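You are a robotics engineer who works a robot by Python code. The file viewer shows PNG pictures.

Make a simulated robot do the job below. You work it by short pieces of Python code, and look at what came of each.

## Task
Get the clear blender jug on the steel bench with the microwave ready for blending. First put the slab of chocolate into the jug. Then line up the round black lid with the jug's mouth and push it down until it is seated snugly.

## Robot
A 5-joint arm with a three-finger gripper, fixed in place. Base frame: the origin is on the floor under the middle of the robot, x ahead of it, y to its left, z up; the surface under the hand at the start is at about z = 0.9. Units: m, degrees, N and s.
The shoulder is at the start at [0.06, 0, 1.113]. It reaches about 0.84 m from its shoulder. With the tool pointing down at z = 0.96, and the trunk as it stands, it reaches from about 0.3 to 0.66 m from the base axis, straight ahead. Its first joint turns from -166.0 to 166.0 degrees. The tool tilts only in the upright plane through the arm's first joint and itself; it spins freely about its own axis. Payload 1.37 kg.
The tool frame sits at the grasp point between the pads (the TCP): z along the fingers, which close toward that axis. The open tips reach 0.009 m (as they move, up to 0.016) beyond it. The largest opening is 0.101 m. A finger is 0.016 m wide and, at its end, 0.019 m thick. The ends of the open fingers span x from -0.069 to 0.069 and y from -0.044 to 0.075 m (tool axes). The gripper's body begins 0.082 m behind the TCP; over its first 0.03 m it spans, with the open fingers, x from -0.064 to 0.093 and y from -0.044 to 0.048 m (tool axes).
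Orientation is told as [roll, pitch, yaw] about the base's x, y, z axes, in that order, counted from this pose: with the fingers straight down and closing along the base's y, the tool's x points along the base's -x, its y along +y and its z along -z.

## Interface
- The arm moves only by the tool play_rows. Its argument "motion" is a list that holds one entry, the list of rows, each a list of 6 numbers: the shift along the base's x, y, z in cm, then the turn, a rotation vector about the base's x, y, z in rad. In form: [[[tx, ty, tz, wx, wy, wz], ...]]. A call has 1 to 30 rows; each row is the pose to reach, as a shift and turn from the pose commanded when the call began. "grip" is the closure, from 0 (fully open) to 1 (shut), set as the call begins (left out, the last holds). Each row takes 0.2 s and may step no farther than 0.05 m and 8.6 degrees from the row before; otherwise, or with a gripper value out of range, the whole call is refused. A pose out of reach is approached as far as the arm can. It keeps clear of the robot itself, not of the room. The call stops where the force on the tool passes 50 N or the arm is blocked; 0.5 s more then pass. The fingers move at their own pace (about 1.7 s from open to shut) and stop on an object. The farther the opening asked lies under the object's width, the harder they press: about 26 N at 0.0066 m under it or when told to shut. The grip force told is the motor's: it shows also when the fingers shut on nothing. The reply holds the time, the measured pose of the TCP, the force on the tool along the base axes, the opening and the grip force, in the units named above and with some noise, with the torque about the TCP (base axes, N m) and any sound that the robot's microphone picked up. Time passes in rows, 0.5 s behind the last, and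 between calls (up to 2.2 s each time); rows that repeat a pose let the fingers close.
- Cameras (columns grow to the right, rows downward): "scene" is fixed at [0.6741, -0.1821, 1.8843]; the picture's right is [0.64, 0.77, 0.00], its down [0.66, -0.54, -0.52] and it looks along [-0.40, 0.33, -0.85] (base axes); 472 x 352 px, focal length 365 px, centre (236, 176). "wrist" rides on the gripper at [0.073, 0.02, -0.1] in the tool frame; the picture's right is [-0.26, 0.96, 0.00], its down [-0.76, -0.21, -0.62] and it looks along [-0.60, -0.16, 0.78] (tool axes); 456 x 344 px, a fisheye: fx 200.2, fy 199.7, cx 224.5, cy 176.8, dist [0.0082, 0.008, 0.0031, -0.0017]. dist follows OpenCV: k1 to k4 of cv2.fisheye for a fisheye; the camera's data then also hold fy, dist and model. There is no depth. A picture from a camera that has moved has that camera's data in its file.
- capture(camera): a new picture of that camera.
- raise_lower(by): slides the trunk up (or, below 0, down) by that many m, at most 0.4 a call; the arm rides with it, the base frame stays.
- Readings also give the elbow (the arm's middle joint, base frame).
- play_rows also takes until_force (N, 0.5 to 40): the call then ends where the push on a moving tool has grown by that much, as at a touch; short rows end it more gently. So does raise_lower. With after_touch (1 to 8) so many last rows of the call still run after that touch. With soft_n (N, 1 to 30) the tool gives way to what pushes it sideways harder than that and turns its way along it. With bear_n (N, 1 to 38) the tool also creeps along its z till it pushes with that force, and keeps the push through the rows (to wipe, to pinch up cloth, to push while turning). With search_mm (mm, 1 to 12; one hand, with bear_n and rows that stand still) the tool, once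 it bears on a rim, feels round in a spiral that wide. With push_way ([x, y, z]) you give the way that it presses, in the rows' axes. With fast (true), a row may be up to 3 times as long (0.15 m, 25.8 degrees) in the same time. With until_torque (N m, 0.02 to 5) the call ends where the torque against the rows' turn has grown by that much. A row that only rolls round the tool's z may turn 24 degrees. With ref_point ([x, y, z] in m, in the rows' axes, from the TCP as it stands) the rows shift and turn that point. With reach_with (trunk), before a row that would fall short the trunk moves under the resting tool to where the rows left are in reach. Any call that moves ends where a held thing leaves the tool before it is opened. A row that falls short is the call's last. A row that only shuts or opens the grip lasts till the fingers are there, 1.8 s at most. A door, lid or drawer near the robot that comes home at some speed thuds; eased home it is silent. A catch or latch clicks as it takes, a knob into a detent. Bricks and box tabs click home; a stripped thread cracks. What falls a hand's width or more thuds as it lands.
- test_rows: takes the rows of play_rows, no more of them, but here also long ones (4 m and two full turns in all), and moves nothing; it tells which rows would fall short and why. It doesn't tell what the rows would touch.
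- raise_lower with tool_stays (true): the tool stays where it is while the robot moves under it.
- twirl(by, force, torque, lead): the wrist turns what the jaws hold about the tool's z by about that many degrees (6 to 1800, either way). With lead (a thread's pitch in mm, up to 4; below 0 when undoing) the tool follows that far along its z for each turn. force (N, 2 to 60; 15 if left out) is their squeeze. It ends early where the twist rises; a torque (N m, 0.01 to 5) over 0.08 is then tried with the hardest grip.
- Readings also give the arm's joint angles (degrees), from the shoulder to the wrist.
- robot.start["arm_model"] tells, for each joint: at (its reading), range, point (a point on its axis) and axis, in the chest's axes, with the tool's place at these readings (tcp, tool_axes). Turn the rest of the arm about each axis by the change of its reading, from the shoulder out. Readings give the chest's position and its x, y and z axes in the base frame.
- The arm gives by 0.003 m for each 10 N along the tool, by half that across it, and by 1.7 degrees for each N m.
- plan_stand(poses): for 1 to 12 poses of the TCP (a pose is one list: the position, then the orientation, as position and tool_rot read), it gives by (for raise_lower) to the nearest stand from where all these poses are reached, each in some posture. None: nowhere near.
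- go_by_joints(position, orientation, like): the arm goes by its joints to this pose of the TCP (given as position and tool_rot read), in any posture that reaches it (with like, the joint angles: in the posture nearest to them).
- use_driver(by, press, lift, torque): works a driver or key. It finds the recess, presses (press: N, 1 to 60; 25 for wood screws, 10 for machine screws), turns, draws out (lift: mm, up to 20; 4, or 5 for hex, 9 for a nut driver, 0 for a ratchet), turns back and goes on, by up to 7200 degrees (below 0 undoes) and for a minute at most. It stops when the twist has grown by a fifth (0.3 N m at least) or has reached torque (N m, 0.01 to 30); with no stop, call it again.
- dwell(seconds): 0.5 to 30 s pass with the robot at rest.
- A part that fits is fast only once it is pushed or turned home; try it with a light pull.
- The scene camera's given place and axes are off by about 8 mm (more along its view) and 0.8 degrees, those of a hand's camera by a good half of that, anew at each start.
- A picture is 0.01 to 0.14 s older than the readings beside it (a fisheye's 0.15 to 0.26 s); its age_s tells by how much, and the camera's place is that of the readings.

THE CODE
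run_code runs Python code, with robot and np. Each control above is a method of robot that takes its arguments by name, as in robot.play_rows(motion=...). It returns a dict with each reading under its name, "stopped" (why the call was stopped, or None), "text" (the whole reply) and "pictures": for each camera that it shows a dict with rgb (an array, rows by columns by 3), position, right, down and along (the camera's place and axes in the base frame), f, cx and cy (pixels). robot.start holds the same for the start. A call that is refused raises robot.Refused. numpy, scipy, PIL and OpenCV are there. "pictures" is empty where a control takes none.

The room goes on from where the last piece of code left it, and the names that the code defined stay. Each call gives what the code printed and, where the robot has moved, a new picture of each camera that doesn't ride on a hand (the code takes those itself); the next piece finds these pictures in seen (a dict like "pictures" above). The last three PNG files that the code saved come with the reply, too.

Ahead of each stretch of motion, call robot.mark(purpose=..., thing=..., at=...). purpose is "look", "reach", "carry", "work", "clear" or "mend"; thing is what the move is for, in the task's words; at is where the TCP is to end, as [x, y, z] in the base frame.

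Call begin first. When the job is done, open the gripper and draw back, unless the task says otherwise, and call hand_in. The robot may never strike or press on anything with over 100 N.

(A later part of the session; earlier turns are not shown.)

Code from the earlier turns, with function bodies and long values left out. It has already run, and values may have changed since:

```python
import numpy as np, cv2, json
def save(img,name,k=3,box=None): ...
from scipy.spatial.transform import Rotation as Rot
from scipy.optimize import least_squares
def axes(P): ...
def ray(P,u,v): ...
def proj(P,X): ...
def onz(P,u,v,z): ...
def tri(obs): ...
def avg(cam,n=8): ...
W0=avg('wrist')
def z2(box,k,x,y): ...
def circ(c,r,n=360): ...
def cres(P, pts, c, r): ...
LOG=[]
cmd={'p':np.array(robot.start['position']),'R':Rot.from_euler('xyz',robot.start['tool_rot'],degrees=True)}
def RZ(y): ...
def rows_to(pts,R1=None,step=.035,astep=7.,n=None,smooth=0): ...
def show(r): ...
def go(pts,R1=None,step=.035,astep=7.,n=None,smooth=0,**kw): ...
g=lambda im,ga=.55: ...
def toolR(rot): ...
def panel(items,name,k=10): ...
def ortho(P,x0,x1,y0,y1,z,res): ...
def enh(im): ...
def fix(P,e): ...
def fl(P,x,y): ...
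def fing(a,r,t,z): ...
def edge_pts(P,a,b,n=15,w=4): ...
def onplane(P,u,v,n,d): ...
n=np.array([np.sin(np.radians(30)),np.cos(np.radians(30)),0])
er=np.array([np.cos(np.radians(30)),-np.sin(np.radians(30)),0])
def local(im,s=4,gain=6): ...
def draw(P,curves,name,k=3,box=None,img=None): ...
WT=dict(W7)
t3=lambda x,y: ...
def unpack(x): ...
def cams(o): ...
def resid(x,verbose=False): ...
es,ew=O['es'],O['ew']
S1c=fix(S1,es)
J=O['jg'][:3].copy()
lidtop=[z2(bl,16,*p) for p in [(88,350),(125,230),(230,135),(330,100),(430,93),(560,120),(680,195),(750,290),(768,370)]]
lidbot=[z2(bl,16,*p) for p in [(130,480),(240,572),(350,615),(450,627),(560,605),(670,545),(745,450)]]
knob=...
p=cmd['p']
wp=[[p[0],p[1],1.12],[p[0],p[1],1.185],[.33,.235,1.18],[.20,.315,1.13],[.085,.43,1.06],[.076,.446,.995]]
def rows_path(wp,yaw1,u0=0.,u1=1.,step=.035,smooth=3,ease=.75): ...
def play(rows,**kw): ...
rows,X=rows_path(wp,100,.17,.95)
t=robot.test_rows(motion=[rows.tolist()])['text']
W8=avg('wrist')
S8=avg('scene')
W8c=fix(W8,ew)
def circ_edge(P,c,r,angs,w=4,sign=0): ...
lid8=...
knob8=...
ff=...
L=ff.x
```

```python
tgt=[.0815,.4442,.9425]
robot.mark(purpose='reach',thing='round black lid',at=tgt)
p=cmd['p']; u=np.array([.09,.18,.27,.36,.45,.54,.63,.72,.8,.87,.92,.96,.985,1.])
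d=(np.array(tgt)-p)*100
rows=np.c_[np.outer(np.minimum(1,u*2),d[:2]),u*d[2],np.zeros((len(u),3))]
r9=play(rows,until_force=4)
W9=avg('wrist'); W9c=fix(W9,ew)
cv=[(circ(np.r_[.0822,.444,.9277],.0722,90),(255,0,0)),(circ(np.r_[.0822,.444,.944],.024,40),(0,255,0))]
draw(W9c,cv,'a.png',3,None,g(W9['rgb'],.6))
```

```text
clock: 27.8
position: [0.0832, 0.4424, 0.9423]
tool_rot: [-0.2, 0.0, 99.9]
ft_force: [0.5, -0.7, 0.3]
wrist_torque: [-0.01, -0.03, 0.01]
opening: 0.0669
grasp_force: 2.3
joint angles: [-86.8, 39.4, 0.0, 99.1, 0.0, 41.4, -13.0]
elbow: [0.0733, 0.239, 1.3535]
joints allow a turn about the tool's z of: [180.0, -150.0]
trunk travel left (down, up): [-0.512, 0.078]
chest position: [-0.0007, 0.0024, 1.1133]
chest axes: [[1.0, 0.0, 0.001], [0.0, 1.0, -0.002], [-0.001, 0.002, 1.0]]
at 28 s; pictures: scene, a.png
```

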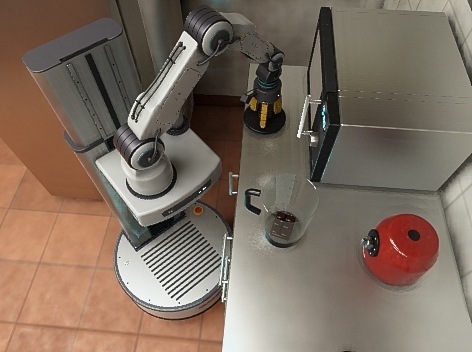

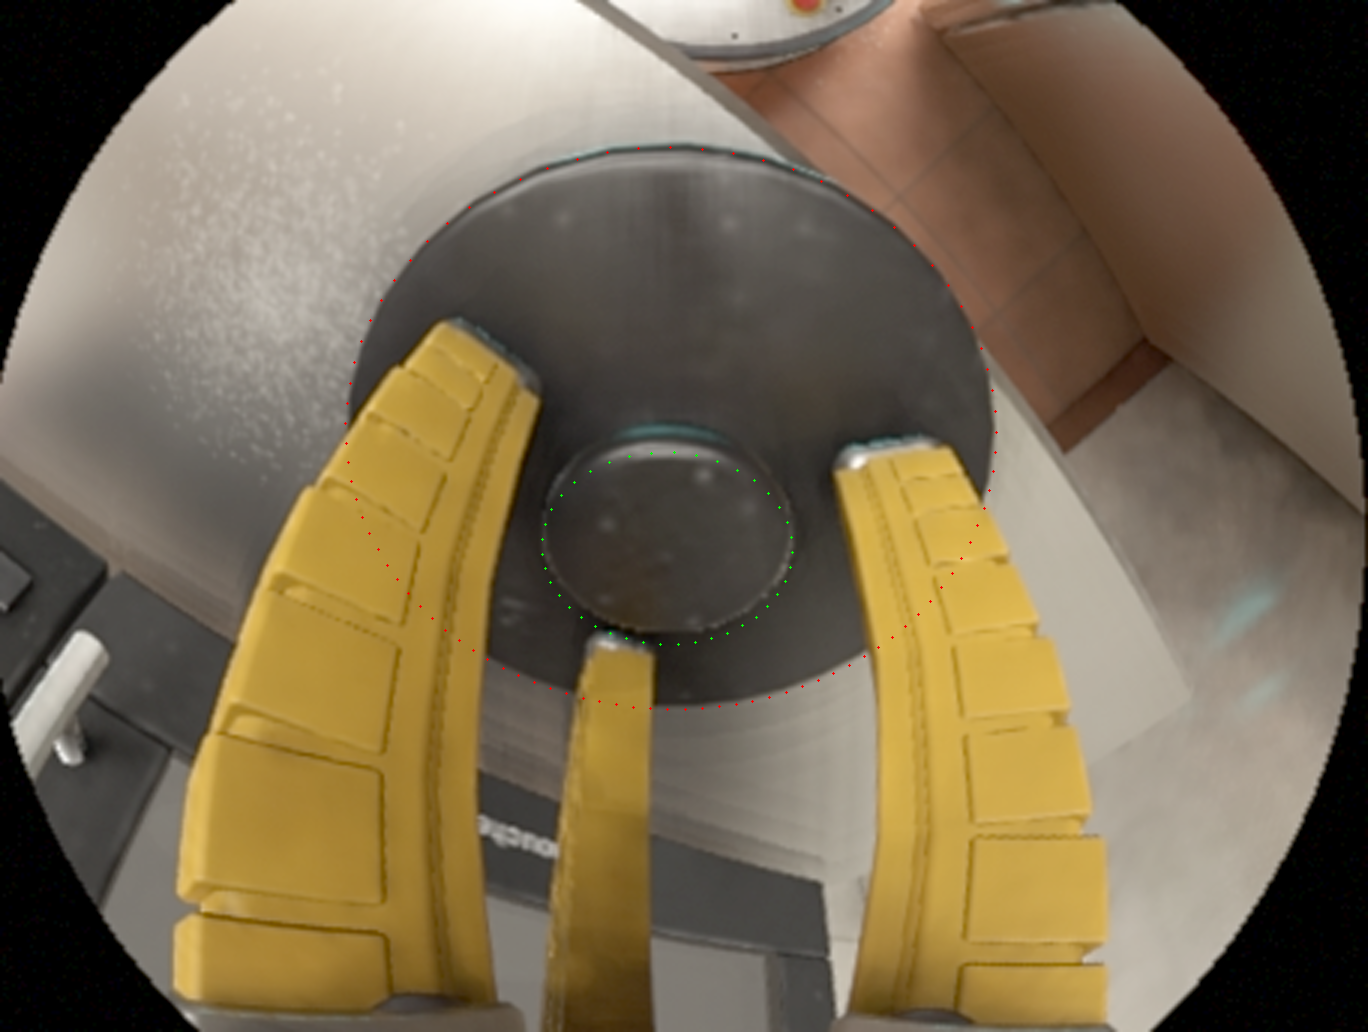

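```python
lid9=circ_edge(W9c,np.r_[.0822,.444,.9277],.0722,np.r_[np.arange(195,345,10),np.arange(48,72,8),np.arange(88,115,8)],w=4,sign=1)
lid8b=circ_edge(W8c,np.r_[.0822,.444,.9277],.0722,np.r_[np.arange(175,360,10),np.arange(45,125,10)],w=4,sign=1)
knob9=[t3(*p) for p in [(544,535),(556,490),(600,455),(665,441),(730,456),(778,495),(793,540),(775,590),(730,622),(680,632),(590,615),(556,577)]]
f3=least_squares(lambda p:np.r_[cres(W8c,lid8b,p[:3],p[3]),cres(W9c,lid9,p[:3],p[3]),cres(W8c,knob8,np.r_[p[:2],p[4]],p[5]),cres(W9c,knob9,np.r_[p[:2],p[4]],p[5])],[.082,.444,.927,.072,.943,.024],x_scale=.01,loss='soft_l1',f_scale=.5);print(f3.x,f3.fun.round(1))
WTc=fix(WT,ew)
for z in (.922,.925,.928):
    f4=least_squares(lambda p:np.r_[cres(W9c,lid9,np.r_[p[:2],z],p[2]),cres(W9c,knob9,np.r_[p[:2],p[3]],p[4])],[.082,.444,.072,.943,.024],x_scale=.01,loss='soft_l1',f_scale=.5);print(z,f4.x)
print('A tip',[onplane(WTc,*t3(*q),np.array([1.,0,0]),.0075) for q in [(838,450),(935,435)]])
print('C tip',[(lambda X:(X@er,X[2]))(onplane(WTc,*t3(*q),n,.0075)) for q in [(538,378),(455,315)]])
save(g(W9['rgb'],.55),'a.png',7,(135,90,330,245))
```

```text
[0.0826 0.4468 0.9224 0.0751 0.9378 0.0253] [-1.1 -0.9 -0.8 -1.  -0.7 -0.7 -0.8 -0.7 -0.3 -0.4 -0.2  0.1  0.1 -0.
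 -0.1  0.2  0.4  0.2 -4.4  0.2  0.2  0.3  0.  -0.2 -0.3 -0.  -0.4  0.
  0.1  0.1  0.3  0.7  0.4  0.7  0.6  0.2  0.5  0.3 -0.1 -0.1 -0.4 -0.3
  0.1  0.2  3.4  0.  -0.2  0.3  0.1  0.2 -0.8 -1.3 -1.2 -0.8 -0.1  0.
  0.5  0.1 -0.   0.3  0.1 -0.7  0.4  0.2  0.3  0.   0.3  0.6  0.5 -0.2
 -0.9  0.4 -0.9]
0.922 [0.0825 0.447  0.0755 0.9373 0.0254]
0.925 [0.0822 0.4449 0.0734 0.9399 0.0247]
0.928 [0.0819 0.4427 0.0713 0.9424 0.024 ]
A tip [array([0.0075, 0.0378, 0.011 ]), array([0.0075, 0.0574, 0.0093])]
C tip [(np.float64(0.03848462764903844), np.float64(0.010134543657843262)), (np.float64(0.05742927170872187), np.float64(0.00906227185003608))]
at 28 s; pictures: a.png
```

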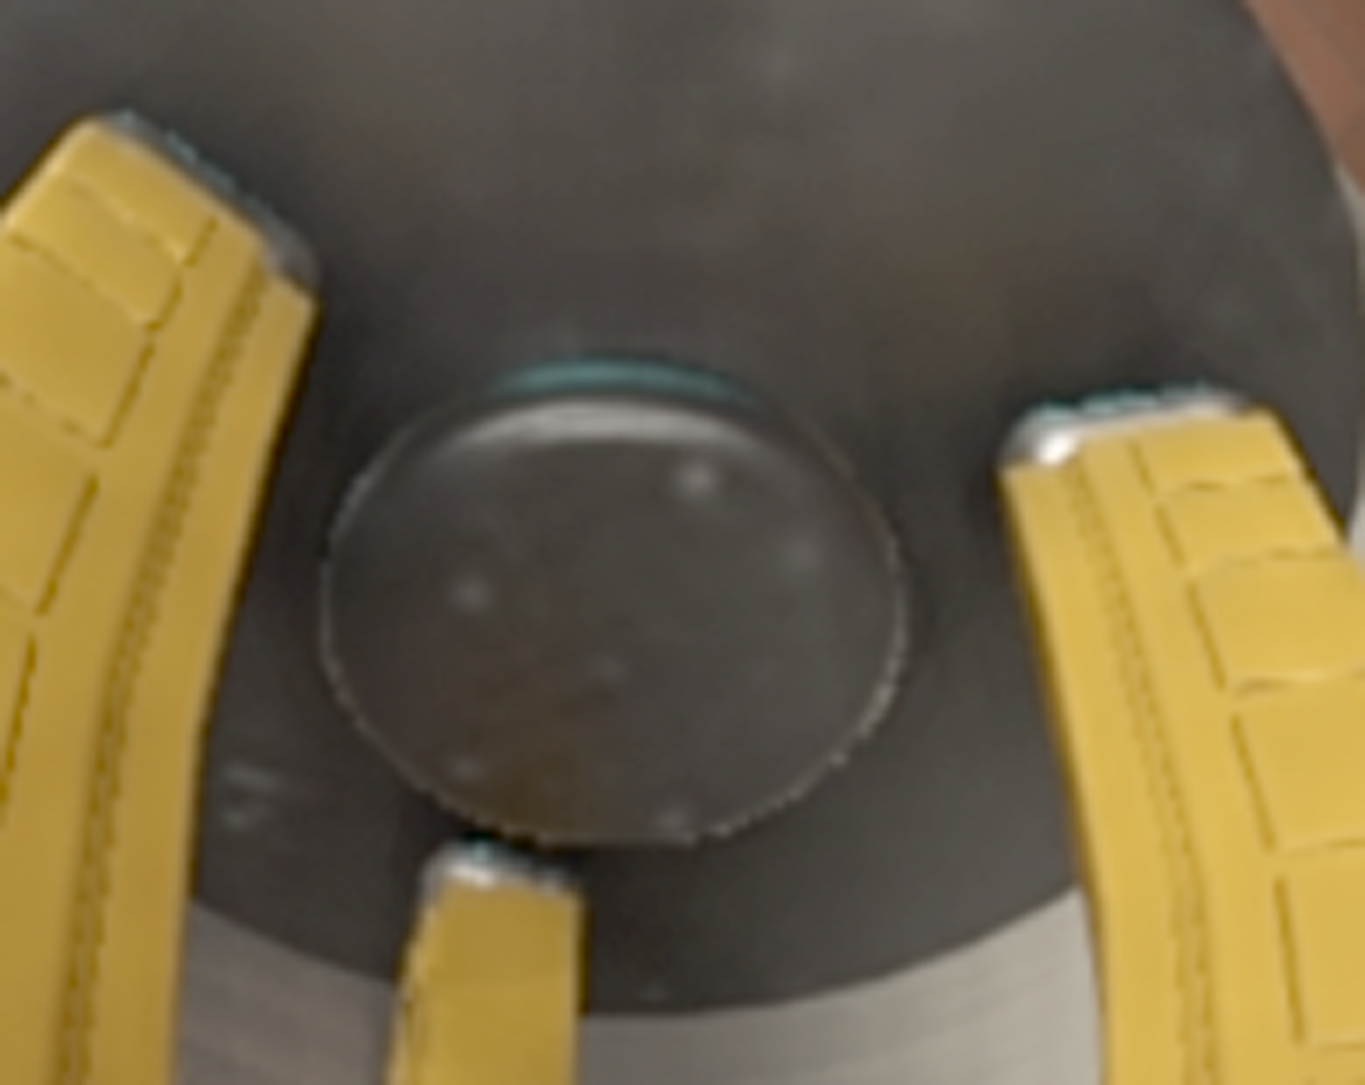

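```python
d=np.array([-.08,.33,-.62])
robot.mark(purpose='reach',thing='round black lid',at=list(cmd['p']+d/100))
r10=play(np.array([[*d,0,0,0]]*5),grip=.75)
W10=avg('wrist'); W10c=fix(W10,ew); save(g(W10['rgb'],.6),'a.png',3)
S10=avg('scene'); save(g(S10['rgb'],.6),'s.png',12,(230,75,305,145))
```

```text
clock: 29.3
position: [0.0827, 0.4468, 0.941]
tool_rot: [0.0, -0.3, 100.1]
ft_force: [0.3, -0.8, 13.2]
mean force: [-0.78, -1.15, 11.33]
wrist_torque: [-0.07, -0.15, 0.05]
opening: 0.0495
grasp_force: 26.4
joint angles: [-87.0, 39.9, 0.0, 98.5, 0.0, 41.3, -13.0]
elbow: [0.0719, 0.2423, 1.351]
joints allow a turn about the tool's z of: [180.0, -160.0]
trunk travel left (down, up): [-0.512, 0.078]
chest position: [-0.0008, 0.0008, 1.1132]
chest axes: [[1.0, -0.0001, 0.0012], [0.0001, 1.0, -0.0012], [-0.0012, 0.0012, 1.0]]
at 38 s; pictures: scene, a.png, s.png
```

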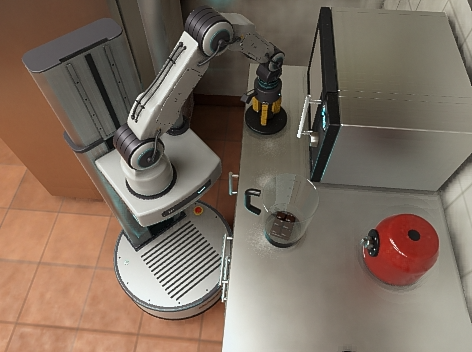

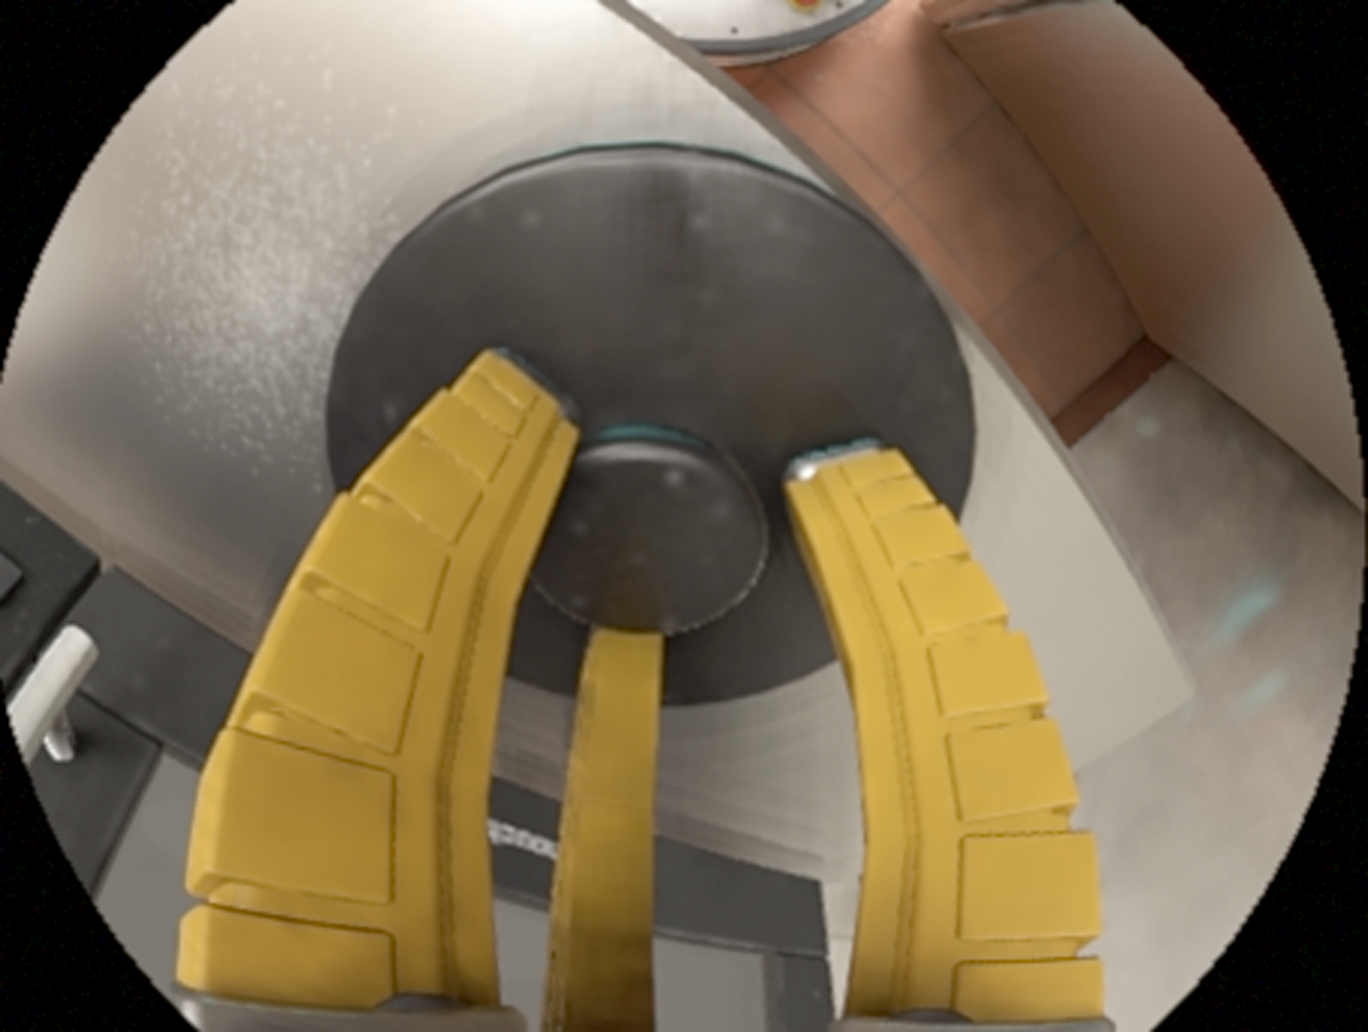

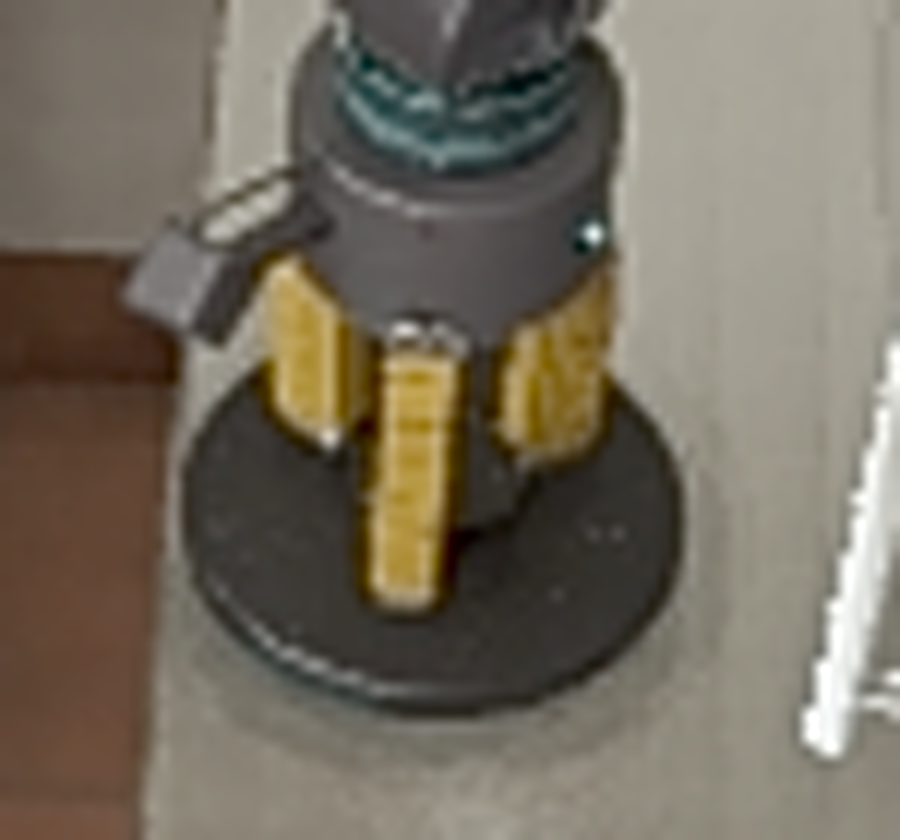

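```python
robot.mark(purpose='reach',thing='round black lid',at=list(cmd['p']+[0,0,.005]))
r11=play(np.array([[0,0,z,0,0,0] for z in (.25,.42,.5,.5)]))
W11=avg('wrist'); W11c=fix(W11,ew); save(g(W11['rgb'],.6),'a.png',3)
```

```text
clock: 38.8
position: [0.0826, 0.4471, 0.9415]
tool_rot: [0.0, -0.2, 100.0]
ft_force: [0.4, -0.7, 2.1]
wrist_torque: [-0.02, 0.02, -0.02]
opening: 0.0484
grasp_force: 24.3
joint angles: [-87.0, 39.8, 0.0, 98.4, 0.0, 41.5, -13.0]
elbow: [0.0719, 0.2423, 1.351]
joints allow a turn about the tool's z of: [180.0, -160.0]
trunk travel left (down, up): [-0.512, 0.078]
chest position: [-0.0014, 0.0014, 1.1135]
chest axes: [[1.0, 0.0, 0.001], [0.0, 1.0, -0.0018], [-0.001, 0.0018, 1.0]]
stopped in row 2: the held thing left the tool; the commanded pose is now the measured one
at 43 s; pictures: scene, a.png
```

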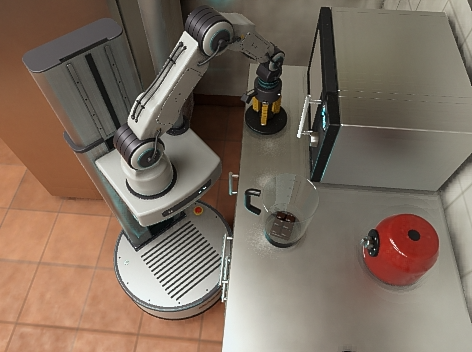

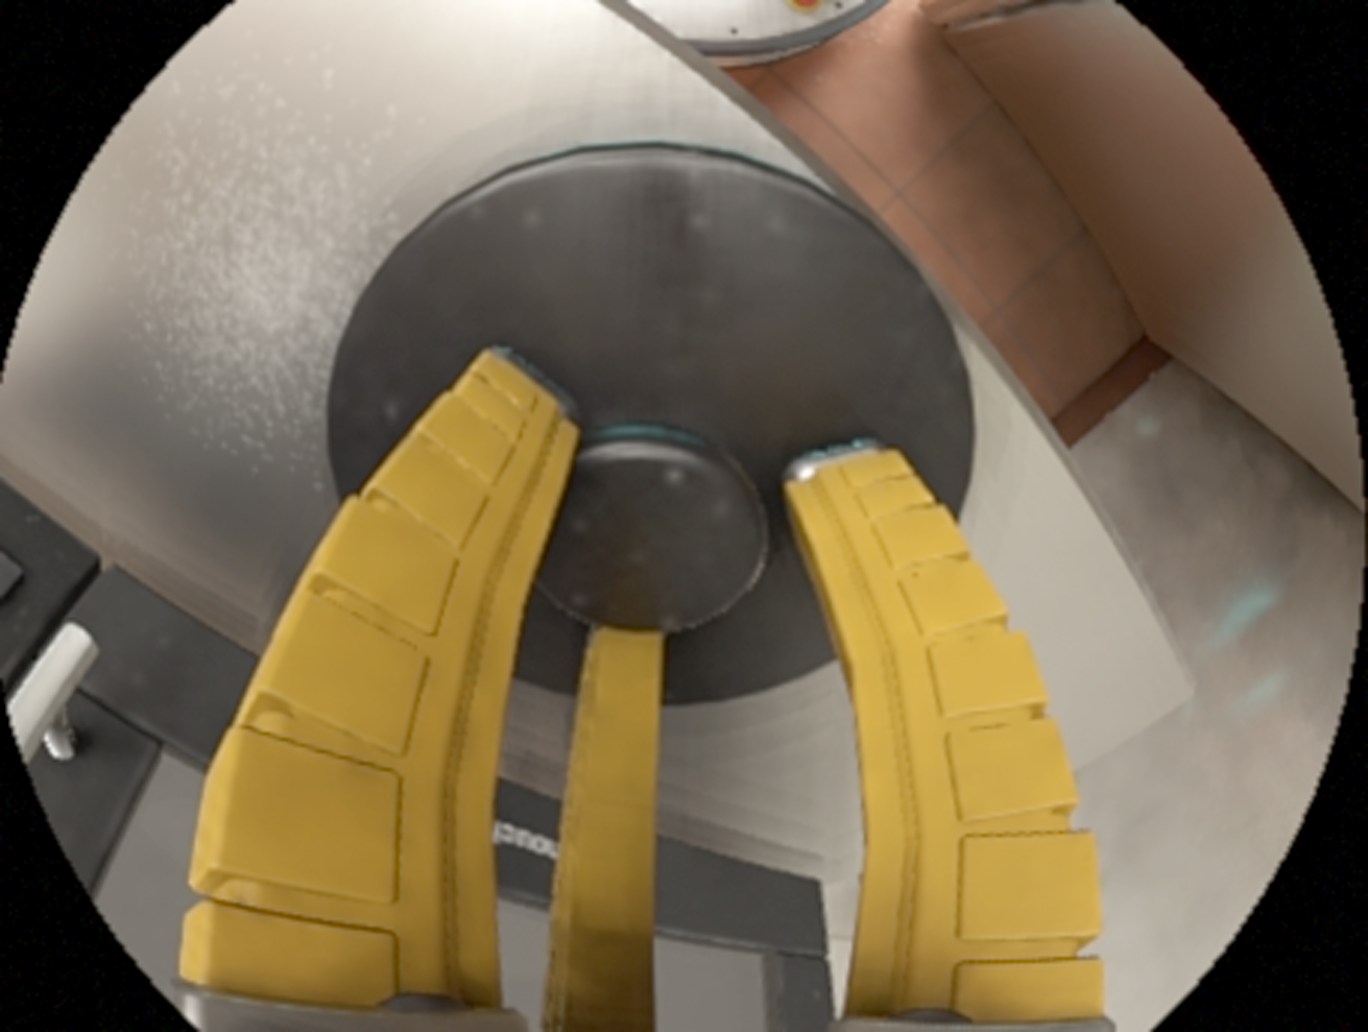

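```python
W12=robot.capture(camera='wrist')['pictures']['wrist']; W12c=fix(W12,ew)
save(g(W11['rgb'],.5),'a.png',9,(155,105,310,230)); save(g(W12['rgb'],.5),'b.png',9,(155,105,310,230))
print(W12['position'],W11['position'],W10['position'])
lid11=circ_edge(W11c,np.r_[.086,.446,.927],.0722,np.r_[np.arange(190,350,10),np.arange(52,72,6),np.arange(90,112,6)],w=5,sign=1)
for z in (.924,.927,.93):
    f4=least_squares(lambda p:cres(W11c,lid11,np.r_[p[:2],z],p[2]),[.082,.444,.072],x_scale=.01,loss='soft_l1',f_scale=.5);print(z,f4.x,f4.cost)
print('A tip',[onplane(WTc,*t3(*q),np.array([1.,0,0]),.0075) for q in [(785,466),(880,438)]])
print('C tip',[(lambda X:(X@er,X[2]))(onplane(WTc,*t3(*q),n,.0075)) for q in [(577,410),(500,343)]])
```

```text
[0.0752 0.3714 1.0403] [0.0753 0.3713 1.0403] [0.0755 0.3718 1.0395]
0.924 [0.0861 0.4477 0.0746] 4.170669324008392
0.927 [0.0857 0.4455 0.0725] 4.170669324008336
0.93 [0.0853 0.4434 0.0704] 4.170669324008525
A tip [array([0.0075, 0.0268, 0.0092]), array([0.0075, 0.0467, 0.0122])]
C tip [(np.float64(0.029088937916601703), np.float64(0.009977928473014819)), (np.float64(0.04790308084810347), np.float64(0.011571364574630025))]
at 45 s; pictures: a.png, b.png
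```

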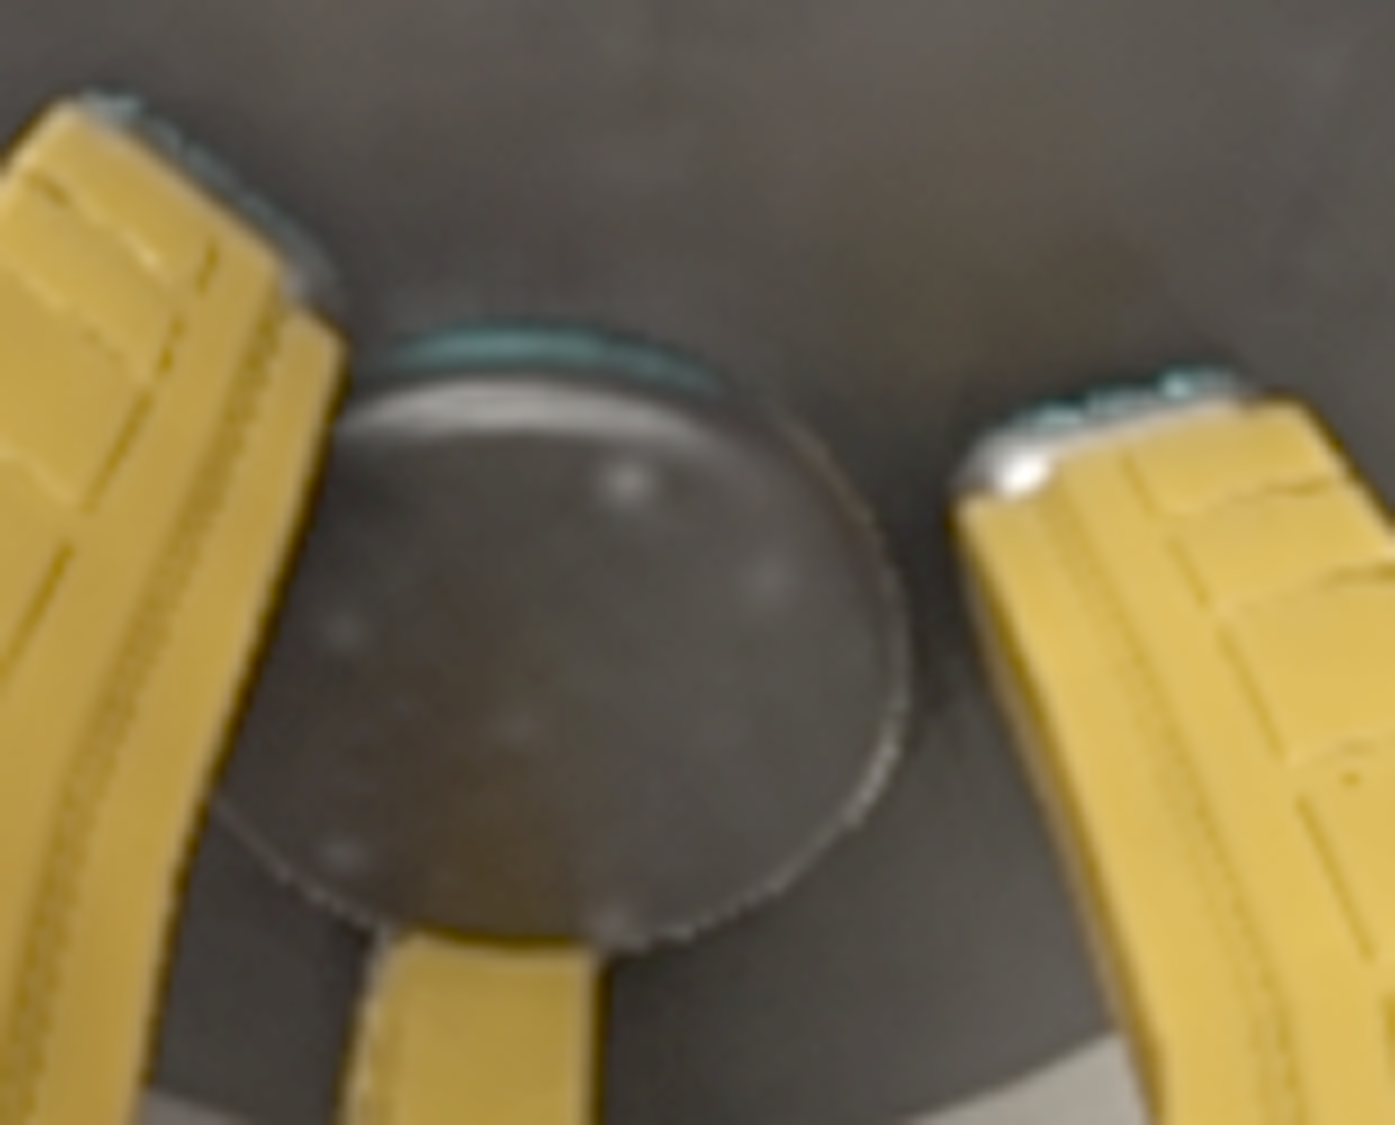

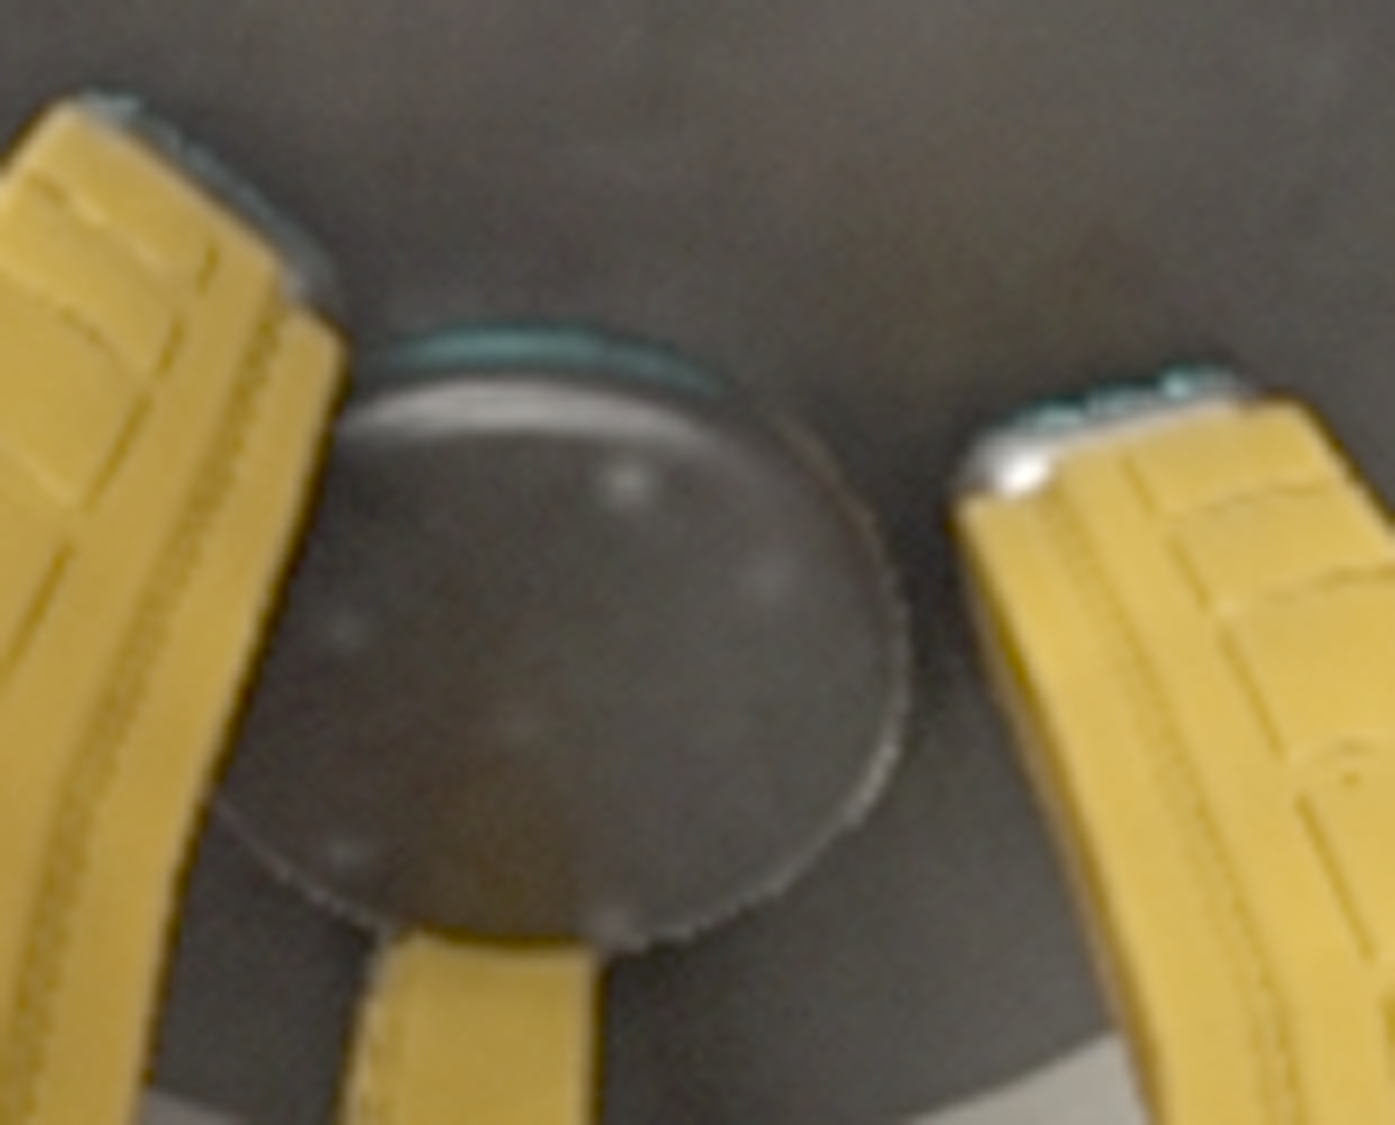

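```python
d=np.array([.33,.03,.10])
robot.mark(purpose='mend',thing='round black lid',at=list(cmd['p']+d/100))
r13=play(np.array([[0,0,.05,0,0,0],[0,0,.1,0,0,0],[*d,0,0,0]]),grip=.41)
W13=avg('wrist',3); W13c=fix(W13,ew); save(g(W13['rgb'],.5),'a.png',9,(155,105,310,230))
def lidfit(P,c0,z,angs=None):
    e=circ_edge(P,np.r_[c0,z],.0745,np.r_[np.arange(190,350,10),np.arange(52,72,6),np.arange(90,112,6)] if angs is None else angs,w=5,sign=1)
    f4=least_squares(lambda p:cres(P,e,np.r_[p[:2],z],p[2]),[*c0,.074],x_scale=.01,loss='soft_l1',f_scale=.3); return f4.x,np.median(np.abs(f4.fun))
print(lidfit(W13c,[.086,.4475],.9245),W13['position'])
```

```text
clock: 46.5
position: [0.0863, 0.447, 0.9418]
tool_rot: [0.0, -0.2, 100.0]
ft_force: [0.1, 0.3, 0.4]
wrist_torque: [0.01, 0.01, -0.01]
opening: 0.0582
grasp_force: 2.6
joint angles: [-86.5, 39.7, 0.0, 98.4, 0.0, 41.6, -13.4]
elbow: [0.0732, 0.241, 1.3505]
joints allow a turn about the tool's z of: [180.0, -150.0]
trunk travel left (down, up): [-0.512, 0.078]
chest position: [-0.0014, 0.0016, 1.1136]
chest axes: [[1.0, 0.0, 0.001], [0.0, 1.0, -0.002], [-0.001, 0.002, 1.0]]
(array([0.087 , 0.4475, 0.0741]), np.float64(0.15684164397345635)) [0.0789 0.3718 1.0409]
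at 46 s; pictures: scene, a.png
```

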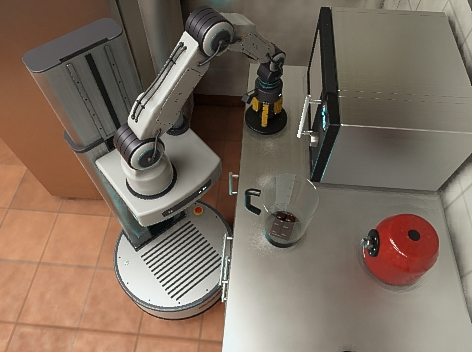

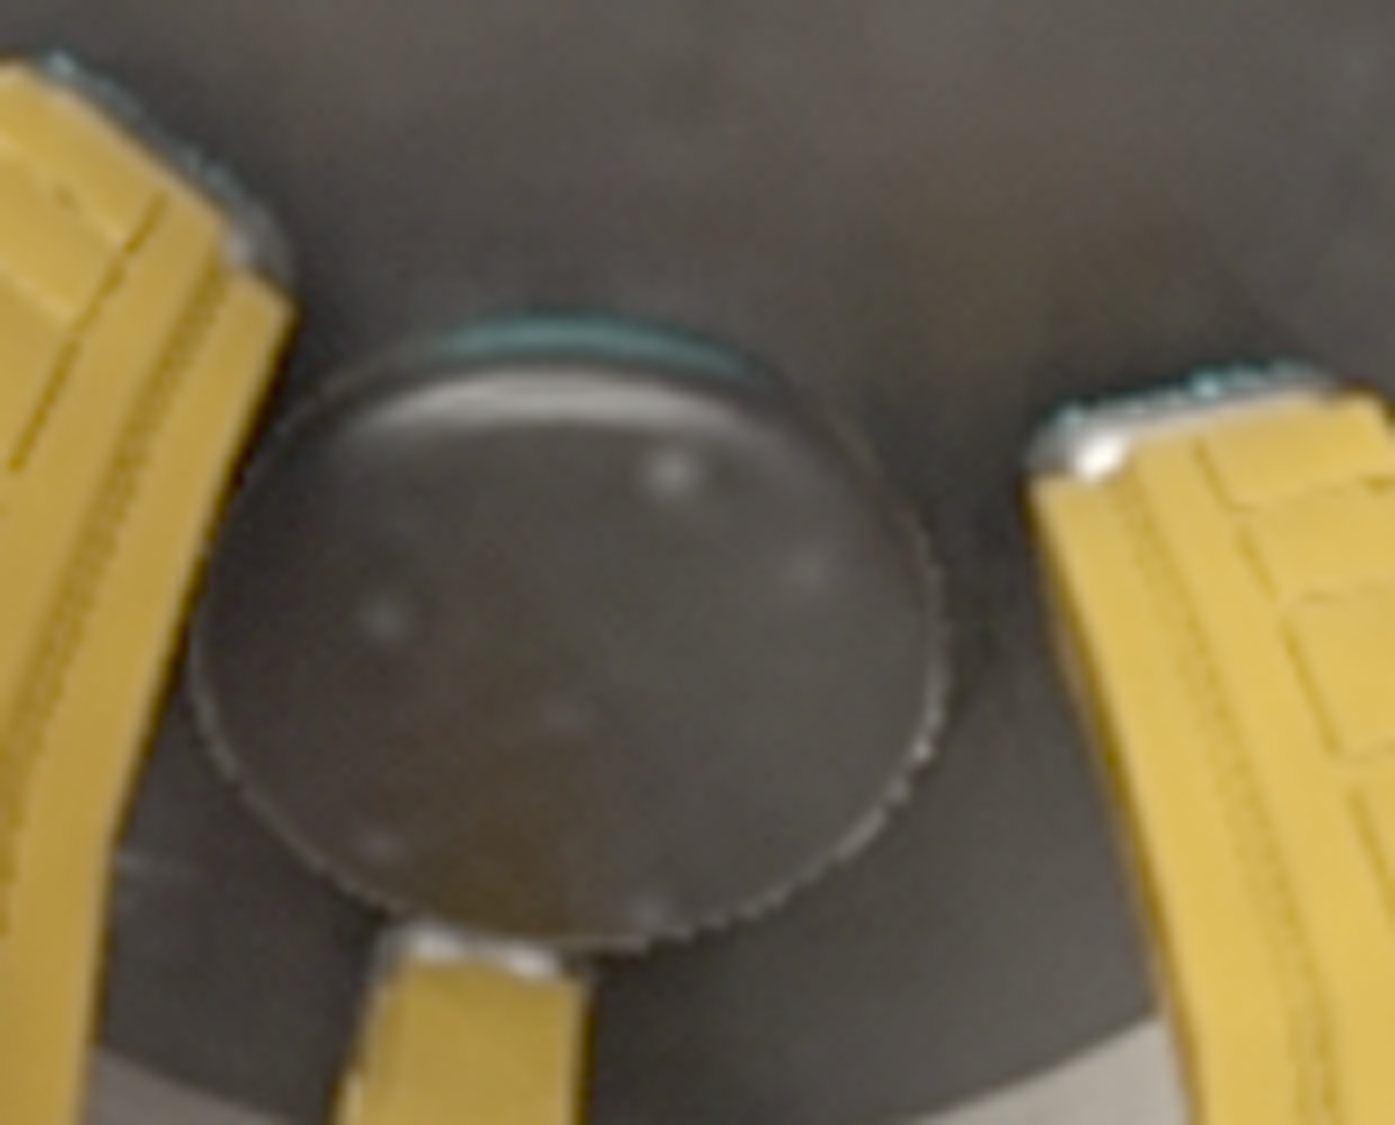

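```python
robot.mark(purpose='reach',thing='round black lid',at=list(cmd['p']))
r14=play(np.array([[0.03,0,.03,0,0,0]]*3),grip=1.)
W14=avg('wrist',2); W14c=fix(W14,ew); save(g(W14['rgb'],.5),'a.png',9,(155,105,310,230))
print(lidfit(W14c,[.086,.4475],.9245),W14['position'])
```

```text
clock: 48.1
position: [0.0865, 0.4478, 0.944]
tool_rot: [0.0, -0.2, 100.1]
ft_force: [1.1, -2.3, 4.4]
mean force: [0.49, -1.12, 4.05]
wrist_torque: [-0.03, -0.02, -0.02]
opening: 0.0438
grasp_force: 26.5
joint angles: [-86.5, 39.7, 0.0, 98.1, 0.0, 41.9, -13.5]
elbow: [0.0732, 0.241, 1.3505]
joints allow a turn about the tool's z of: [180.0, -150.0]
trunk travel left (down, up): [-0.512, 0.078]
chest position: [-0.0014, 0.0012, 1.1136]
chest axes: [[1.0, 0.0, 0.001], [0.0, 1.0, -0.0016], [-0.001, 0.0016, 1.0]]
(array([0.0853, 0.4465, 0.074 ]), np.float64(0.1512229288988713)) [0.0791 0.3716 1.0423]
at 48 s; pictures: scene, a.png
```

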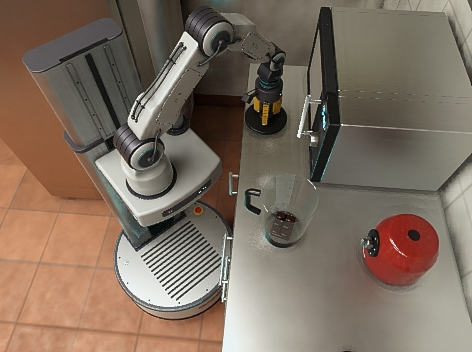

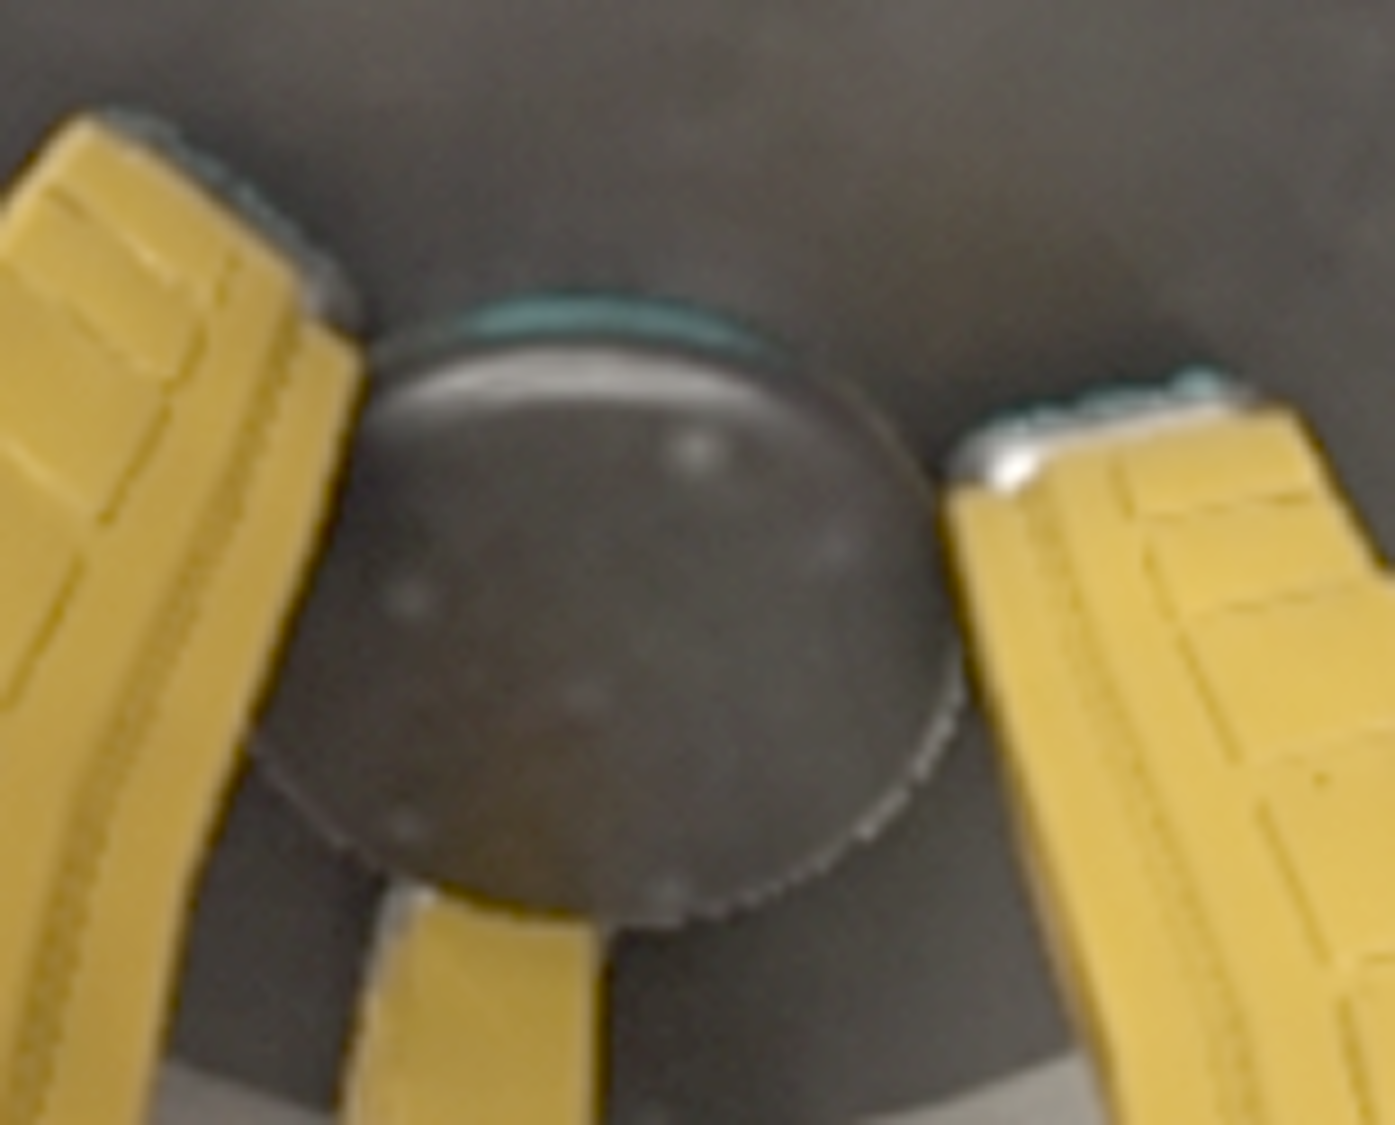

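```python
p=cmd['p']
wp=[[p[0],p[1],1.0],[.10,.415,1.08],[.19,.315,1.16],[.30,.25,1.195],[.41,.205,1.195],[.4243,.2003,1.173]]
rows,X=rows_path(wp,40,.08,.92,step=.033,ease=.8)
print(np.c_[X,np.hypot(*(X[:,:2]-J[:2]).T),np.hypot(*(X[:,:2]-[.238,.447]).T),np.degrees(rows[:,5])]); t=robot.test_rows(motion=[rows.tolist()])['text']; print(t)
dj=np.hypot(*(X[:,:2]-J[:2]).T)
if 'every row' in t and X[dj<.16,2].min()>1.168 and np.hypot(*(X[:,:2]-[.238,.447]).T).min()>.115:
    robot.mark(purpose='carry',thing='round black lid',at=[J[0],J[1],1.15])
    r15=play(rows)
    W15=avg('wrist',3); S15=avg('scene',4); save(g(W15['rgb'],.6),'w.png',3); save(g(S15['rgb'],.75),'s.png',8,(225,120,350,260))
```

```text
[[  0.0862   0.4474   0.9495   0.4193   0.1518  -0.    ]
 [  0.0862   0.4474   0.96     0.4193   0.1518  -0.    ]
 [  0.0863   0.4471   0.9743   0.419    0.1517  -0.    ]
 [  0.087    0.4455   0.992    0.4174   0.151   -0.4945]
 [  0.089    0.4408   1.0126   0.4131   0.1491  -3.1661]
 [  0.0923   0.4331   1.0354   0.4059   0.1464  -6.2255]
 [  0.0985   0.4216   1.059    0.3943   0.1418  -9.6306]
 [  0.1101   0.4058   1.0809   0.3759   0.1344 -13.3333]
 [  0.1255   0.3871   1.1007   0.3528   0.1274 -17.2805]
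 [  0.1436   0.3665   1.1188   0.3266   0.124  -21.4147]
 [  0.1639   0.3452   1.1355   0.2984   0.1259 -25.6754]
 [  0.1865   0.3243   1.1509   0.2687   0.133  -30.    ]
 [  0.2113   0.3047   1.1643   0.2377   0.1448 -34.3245]
 [  0.2378   0.2868   1.1752   0.206    0.1602 -38.5853]
 [  0.2653   0.2708   1.1834   0.1743   0.1783 -42.7195]
 [  0.2925   0.2563   1.1894   0.1436   0.1984 -46.6666]
 [  0.3187   0.2434   1.1931   0.1145   0.219  -50.3693]
 [  0.3433   0.2324   1.1948   0.0875   0.2391 -53.7744]
 [  0.3658   0.2231   1.1949   0.0632   0.2578 -56.8338]
 [  0.3854   0.2151   1.1939   0.042    0.2748 -59.5054]
 [  0.4019   0.2085   1.1916   0.0243   0.2893 -59.9999]
 [  0.4141   0.2038   1.1863   0.0111   0.3003 -59.9999]
 [  0.4207   0.2015   1.1785   0.0042   0.3061 -59.9999]
 [  0.4243   0.2003   1.173    0.0006   0.3091 -59.9999]]
every row is in reach
clock: 53.9
position: [0.4229, 0.2018, 1.1729]
tool_rot: [-0.1, 0.0, 40.0]
ft_force: [0.3, -0.4, -0.7]
wrist_torque: [0.02, -0.02, -0.02]
opening: 0.0435
grasp_force: 25.8
joint angles: [-28.8, 20.2, 0.0, 79.6, 0.0, 80.2, -11.2]
elbow: [0.1934, 0.0735, 1.4177]
joints allow a turn about the tool's z of: [180.0, -160.0]
trunk travel left (down, up): [-0.512, 0.078]
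chest position: [-0.0005, 0.0014, 1.113]
chest axes: [[1.0, 0.0, 0.0002], [0.0, 1.0, -0.0012], [-0.0002, 0.0012, 1.0]]
at 54 s; pictures: scene, w.png, s.png
```

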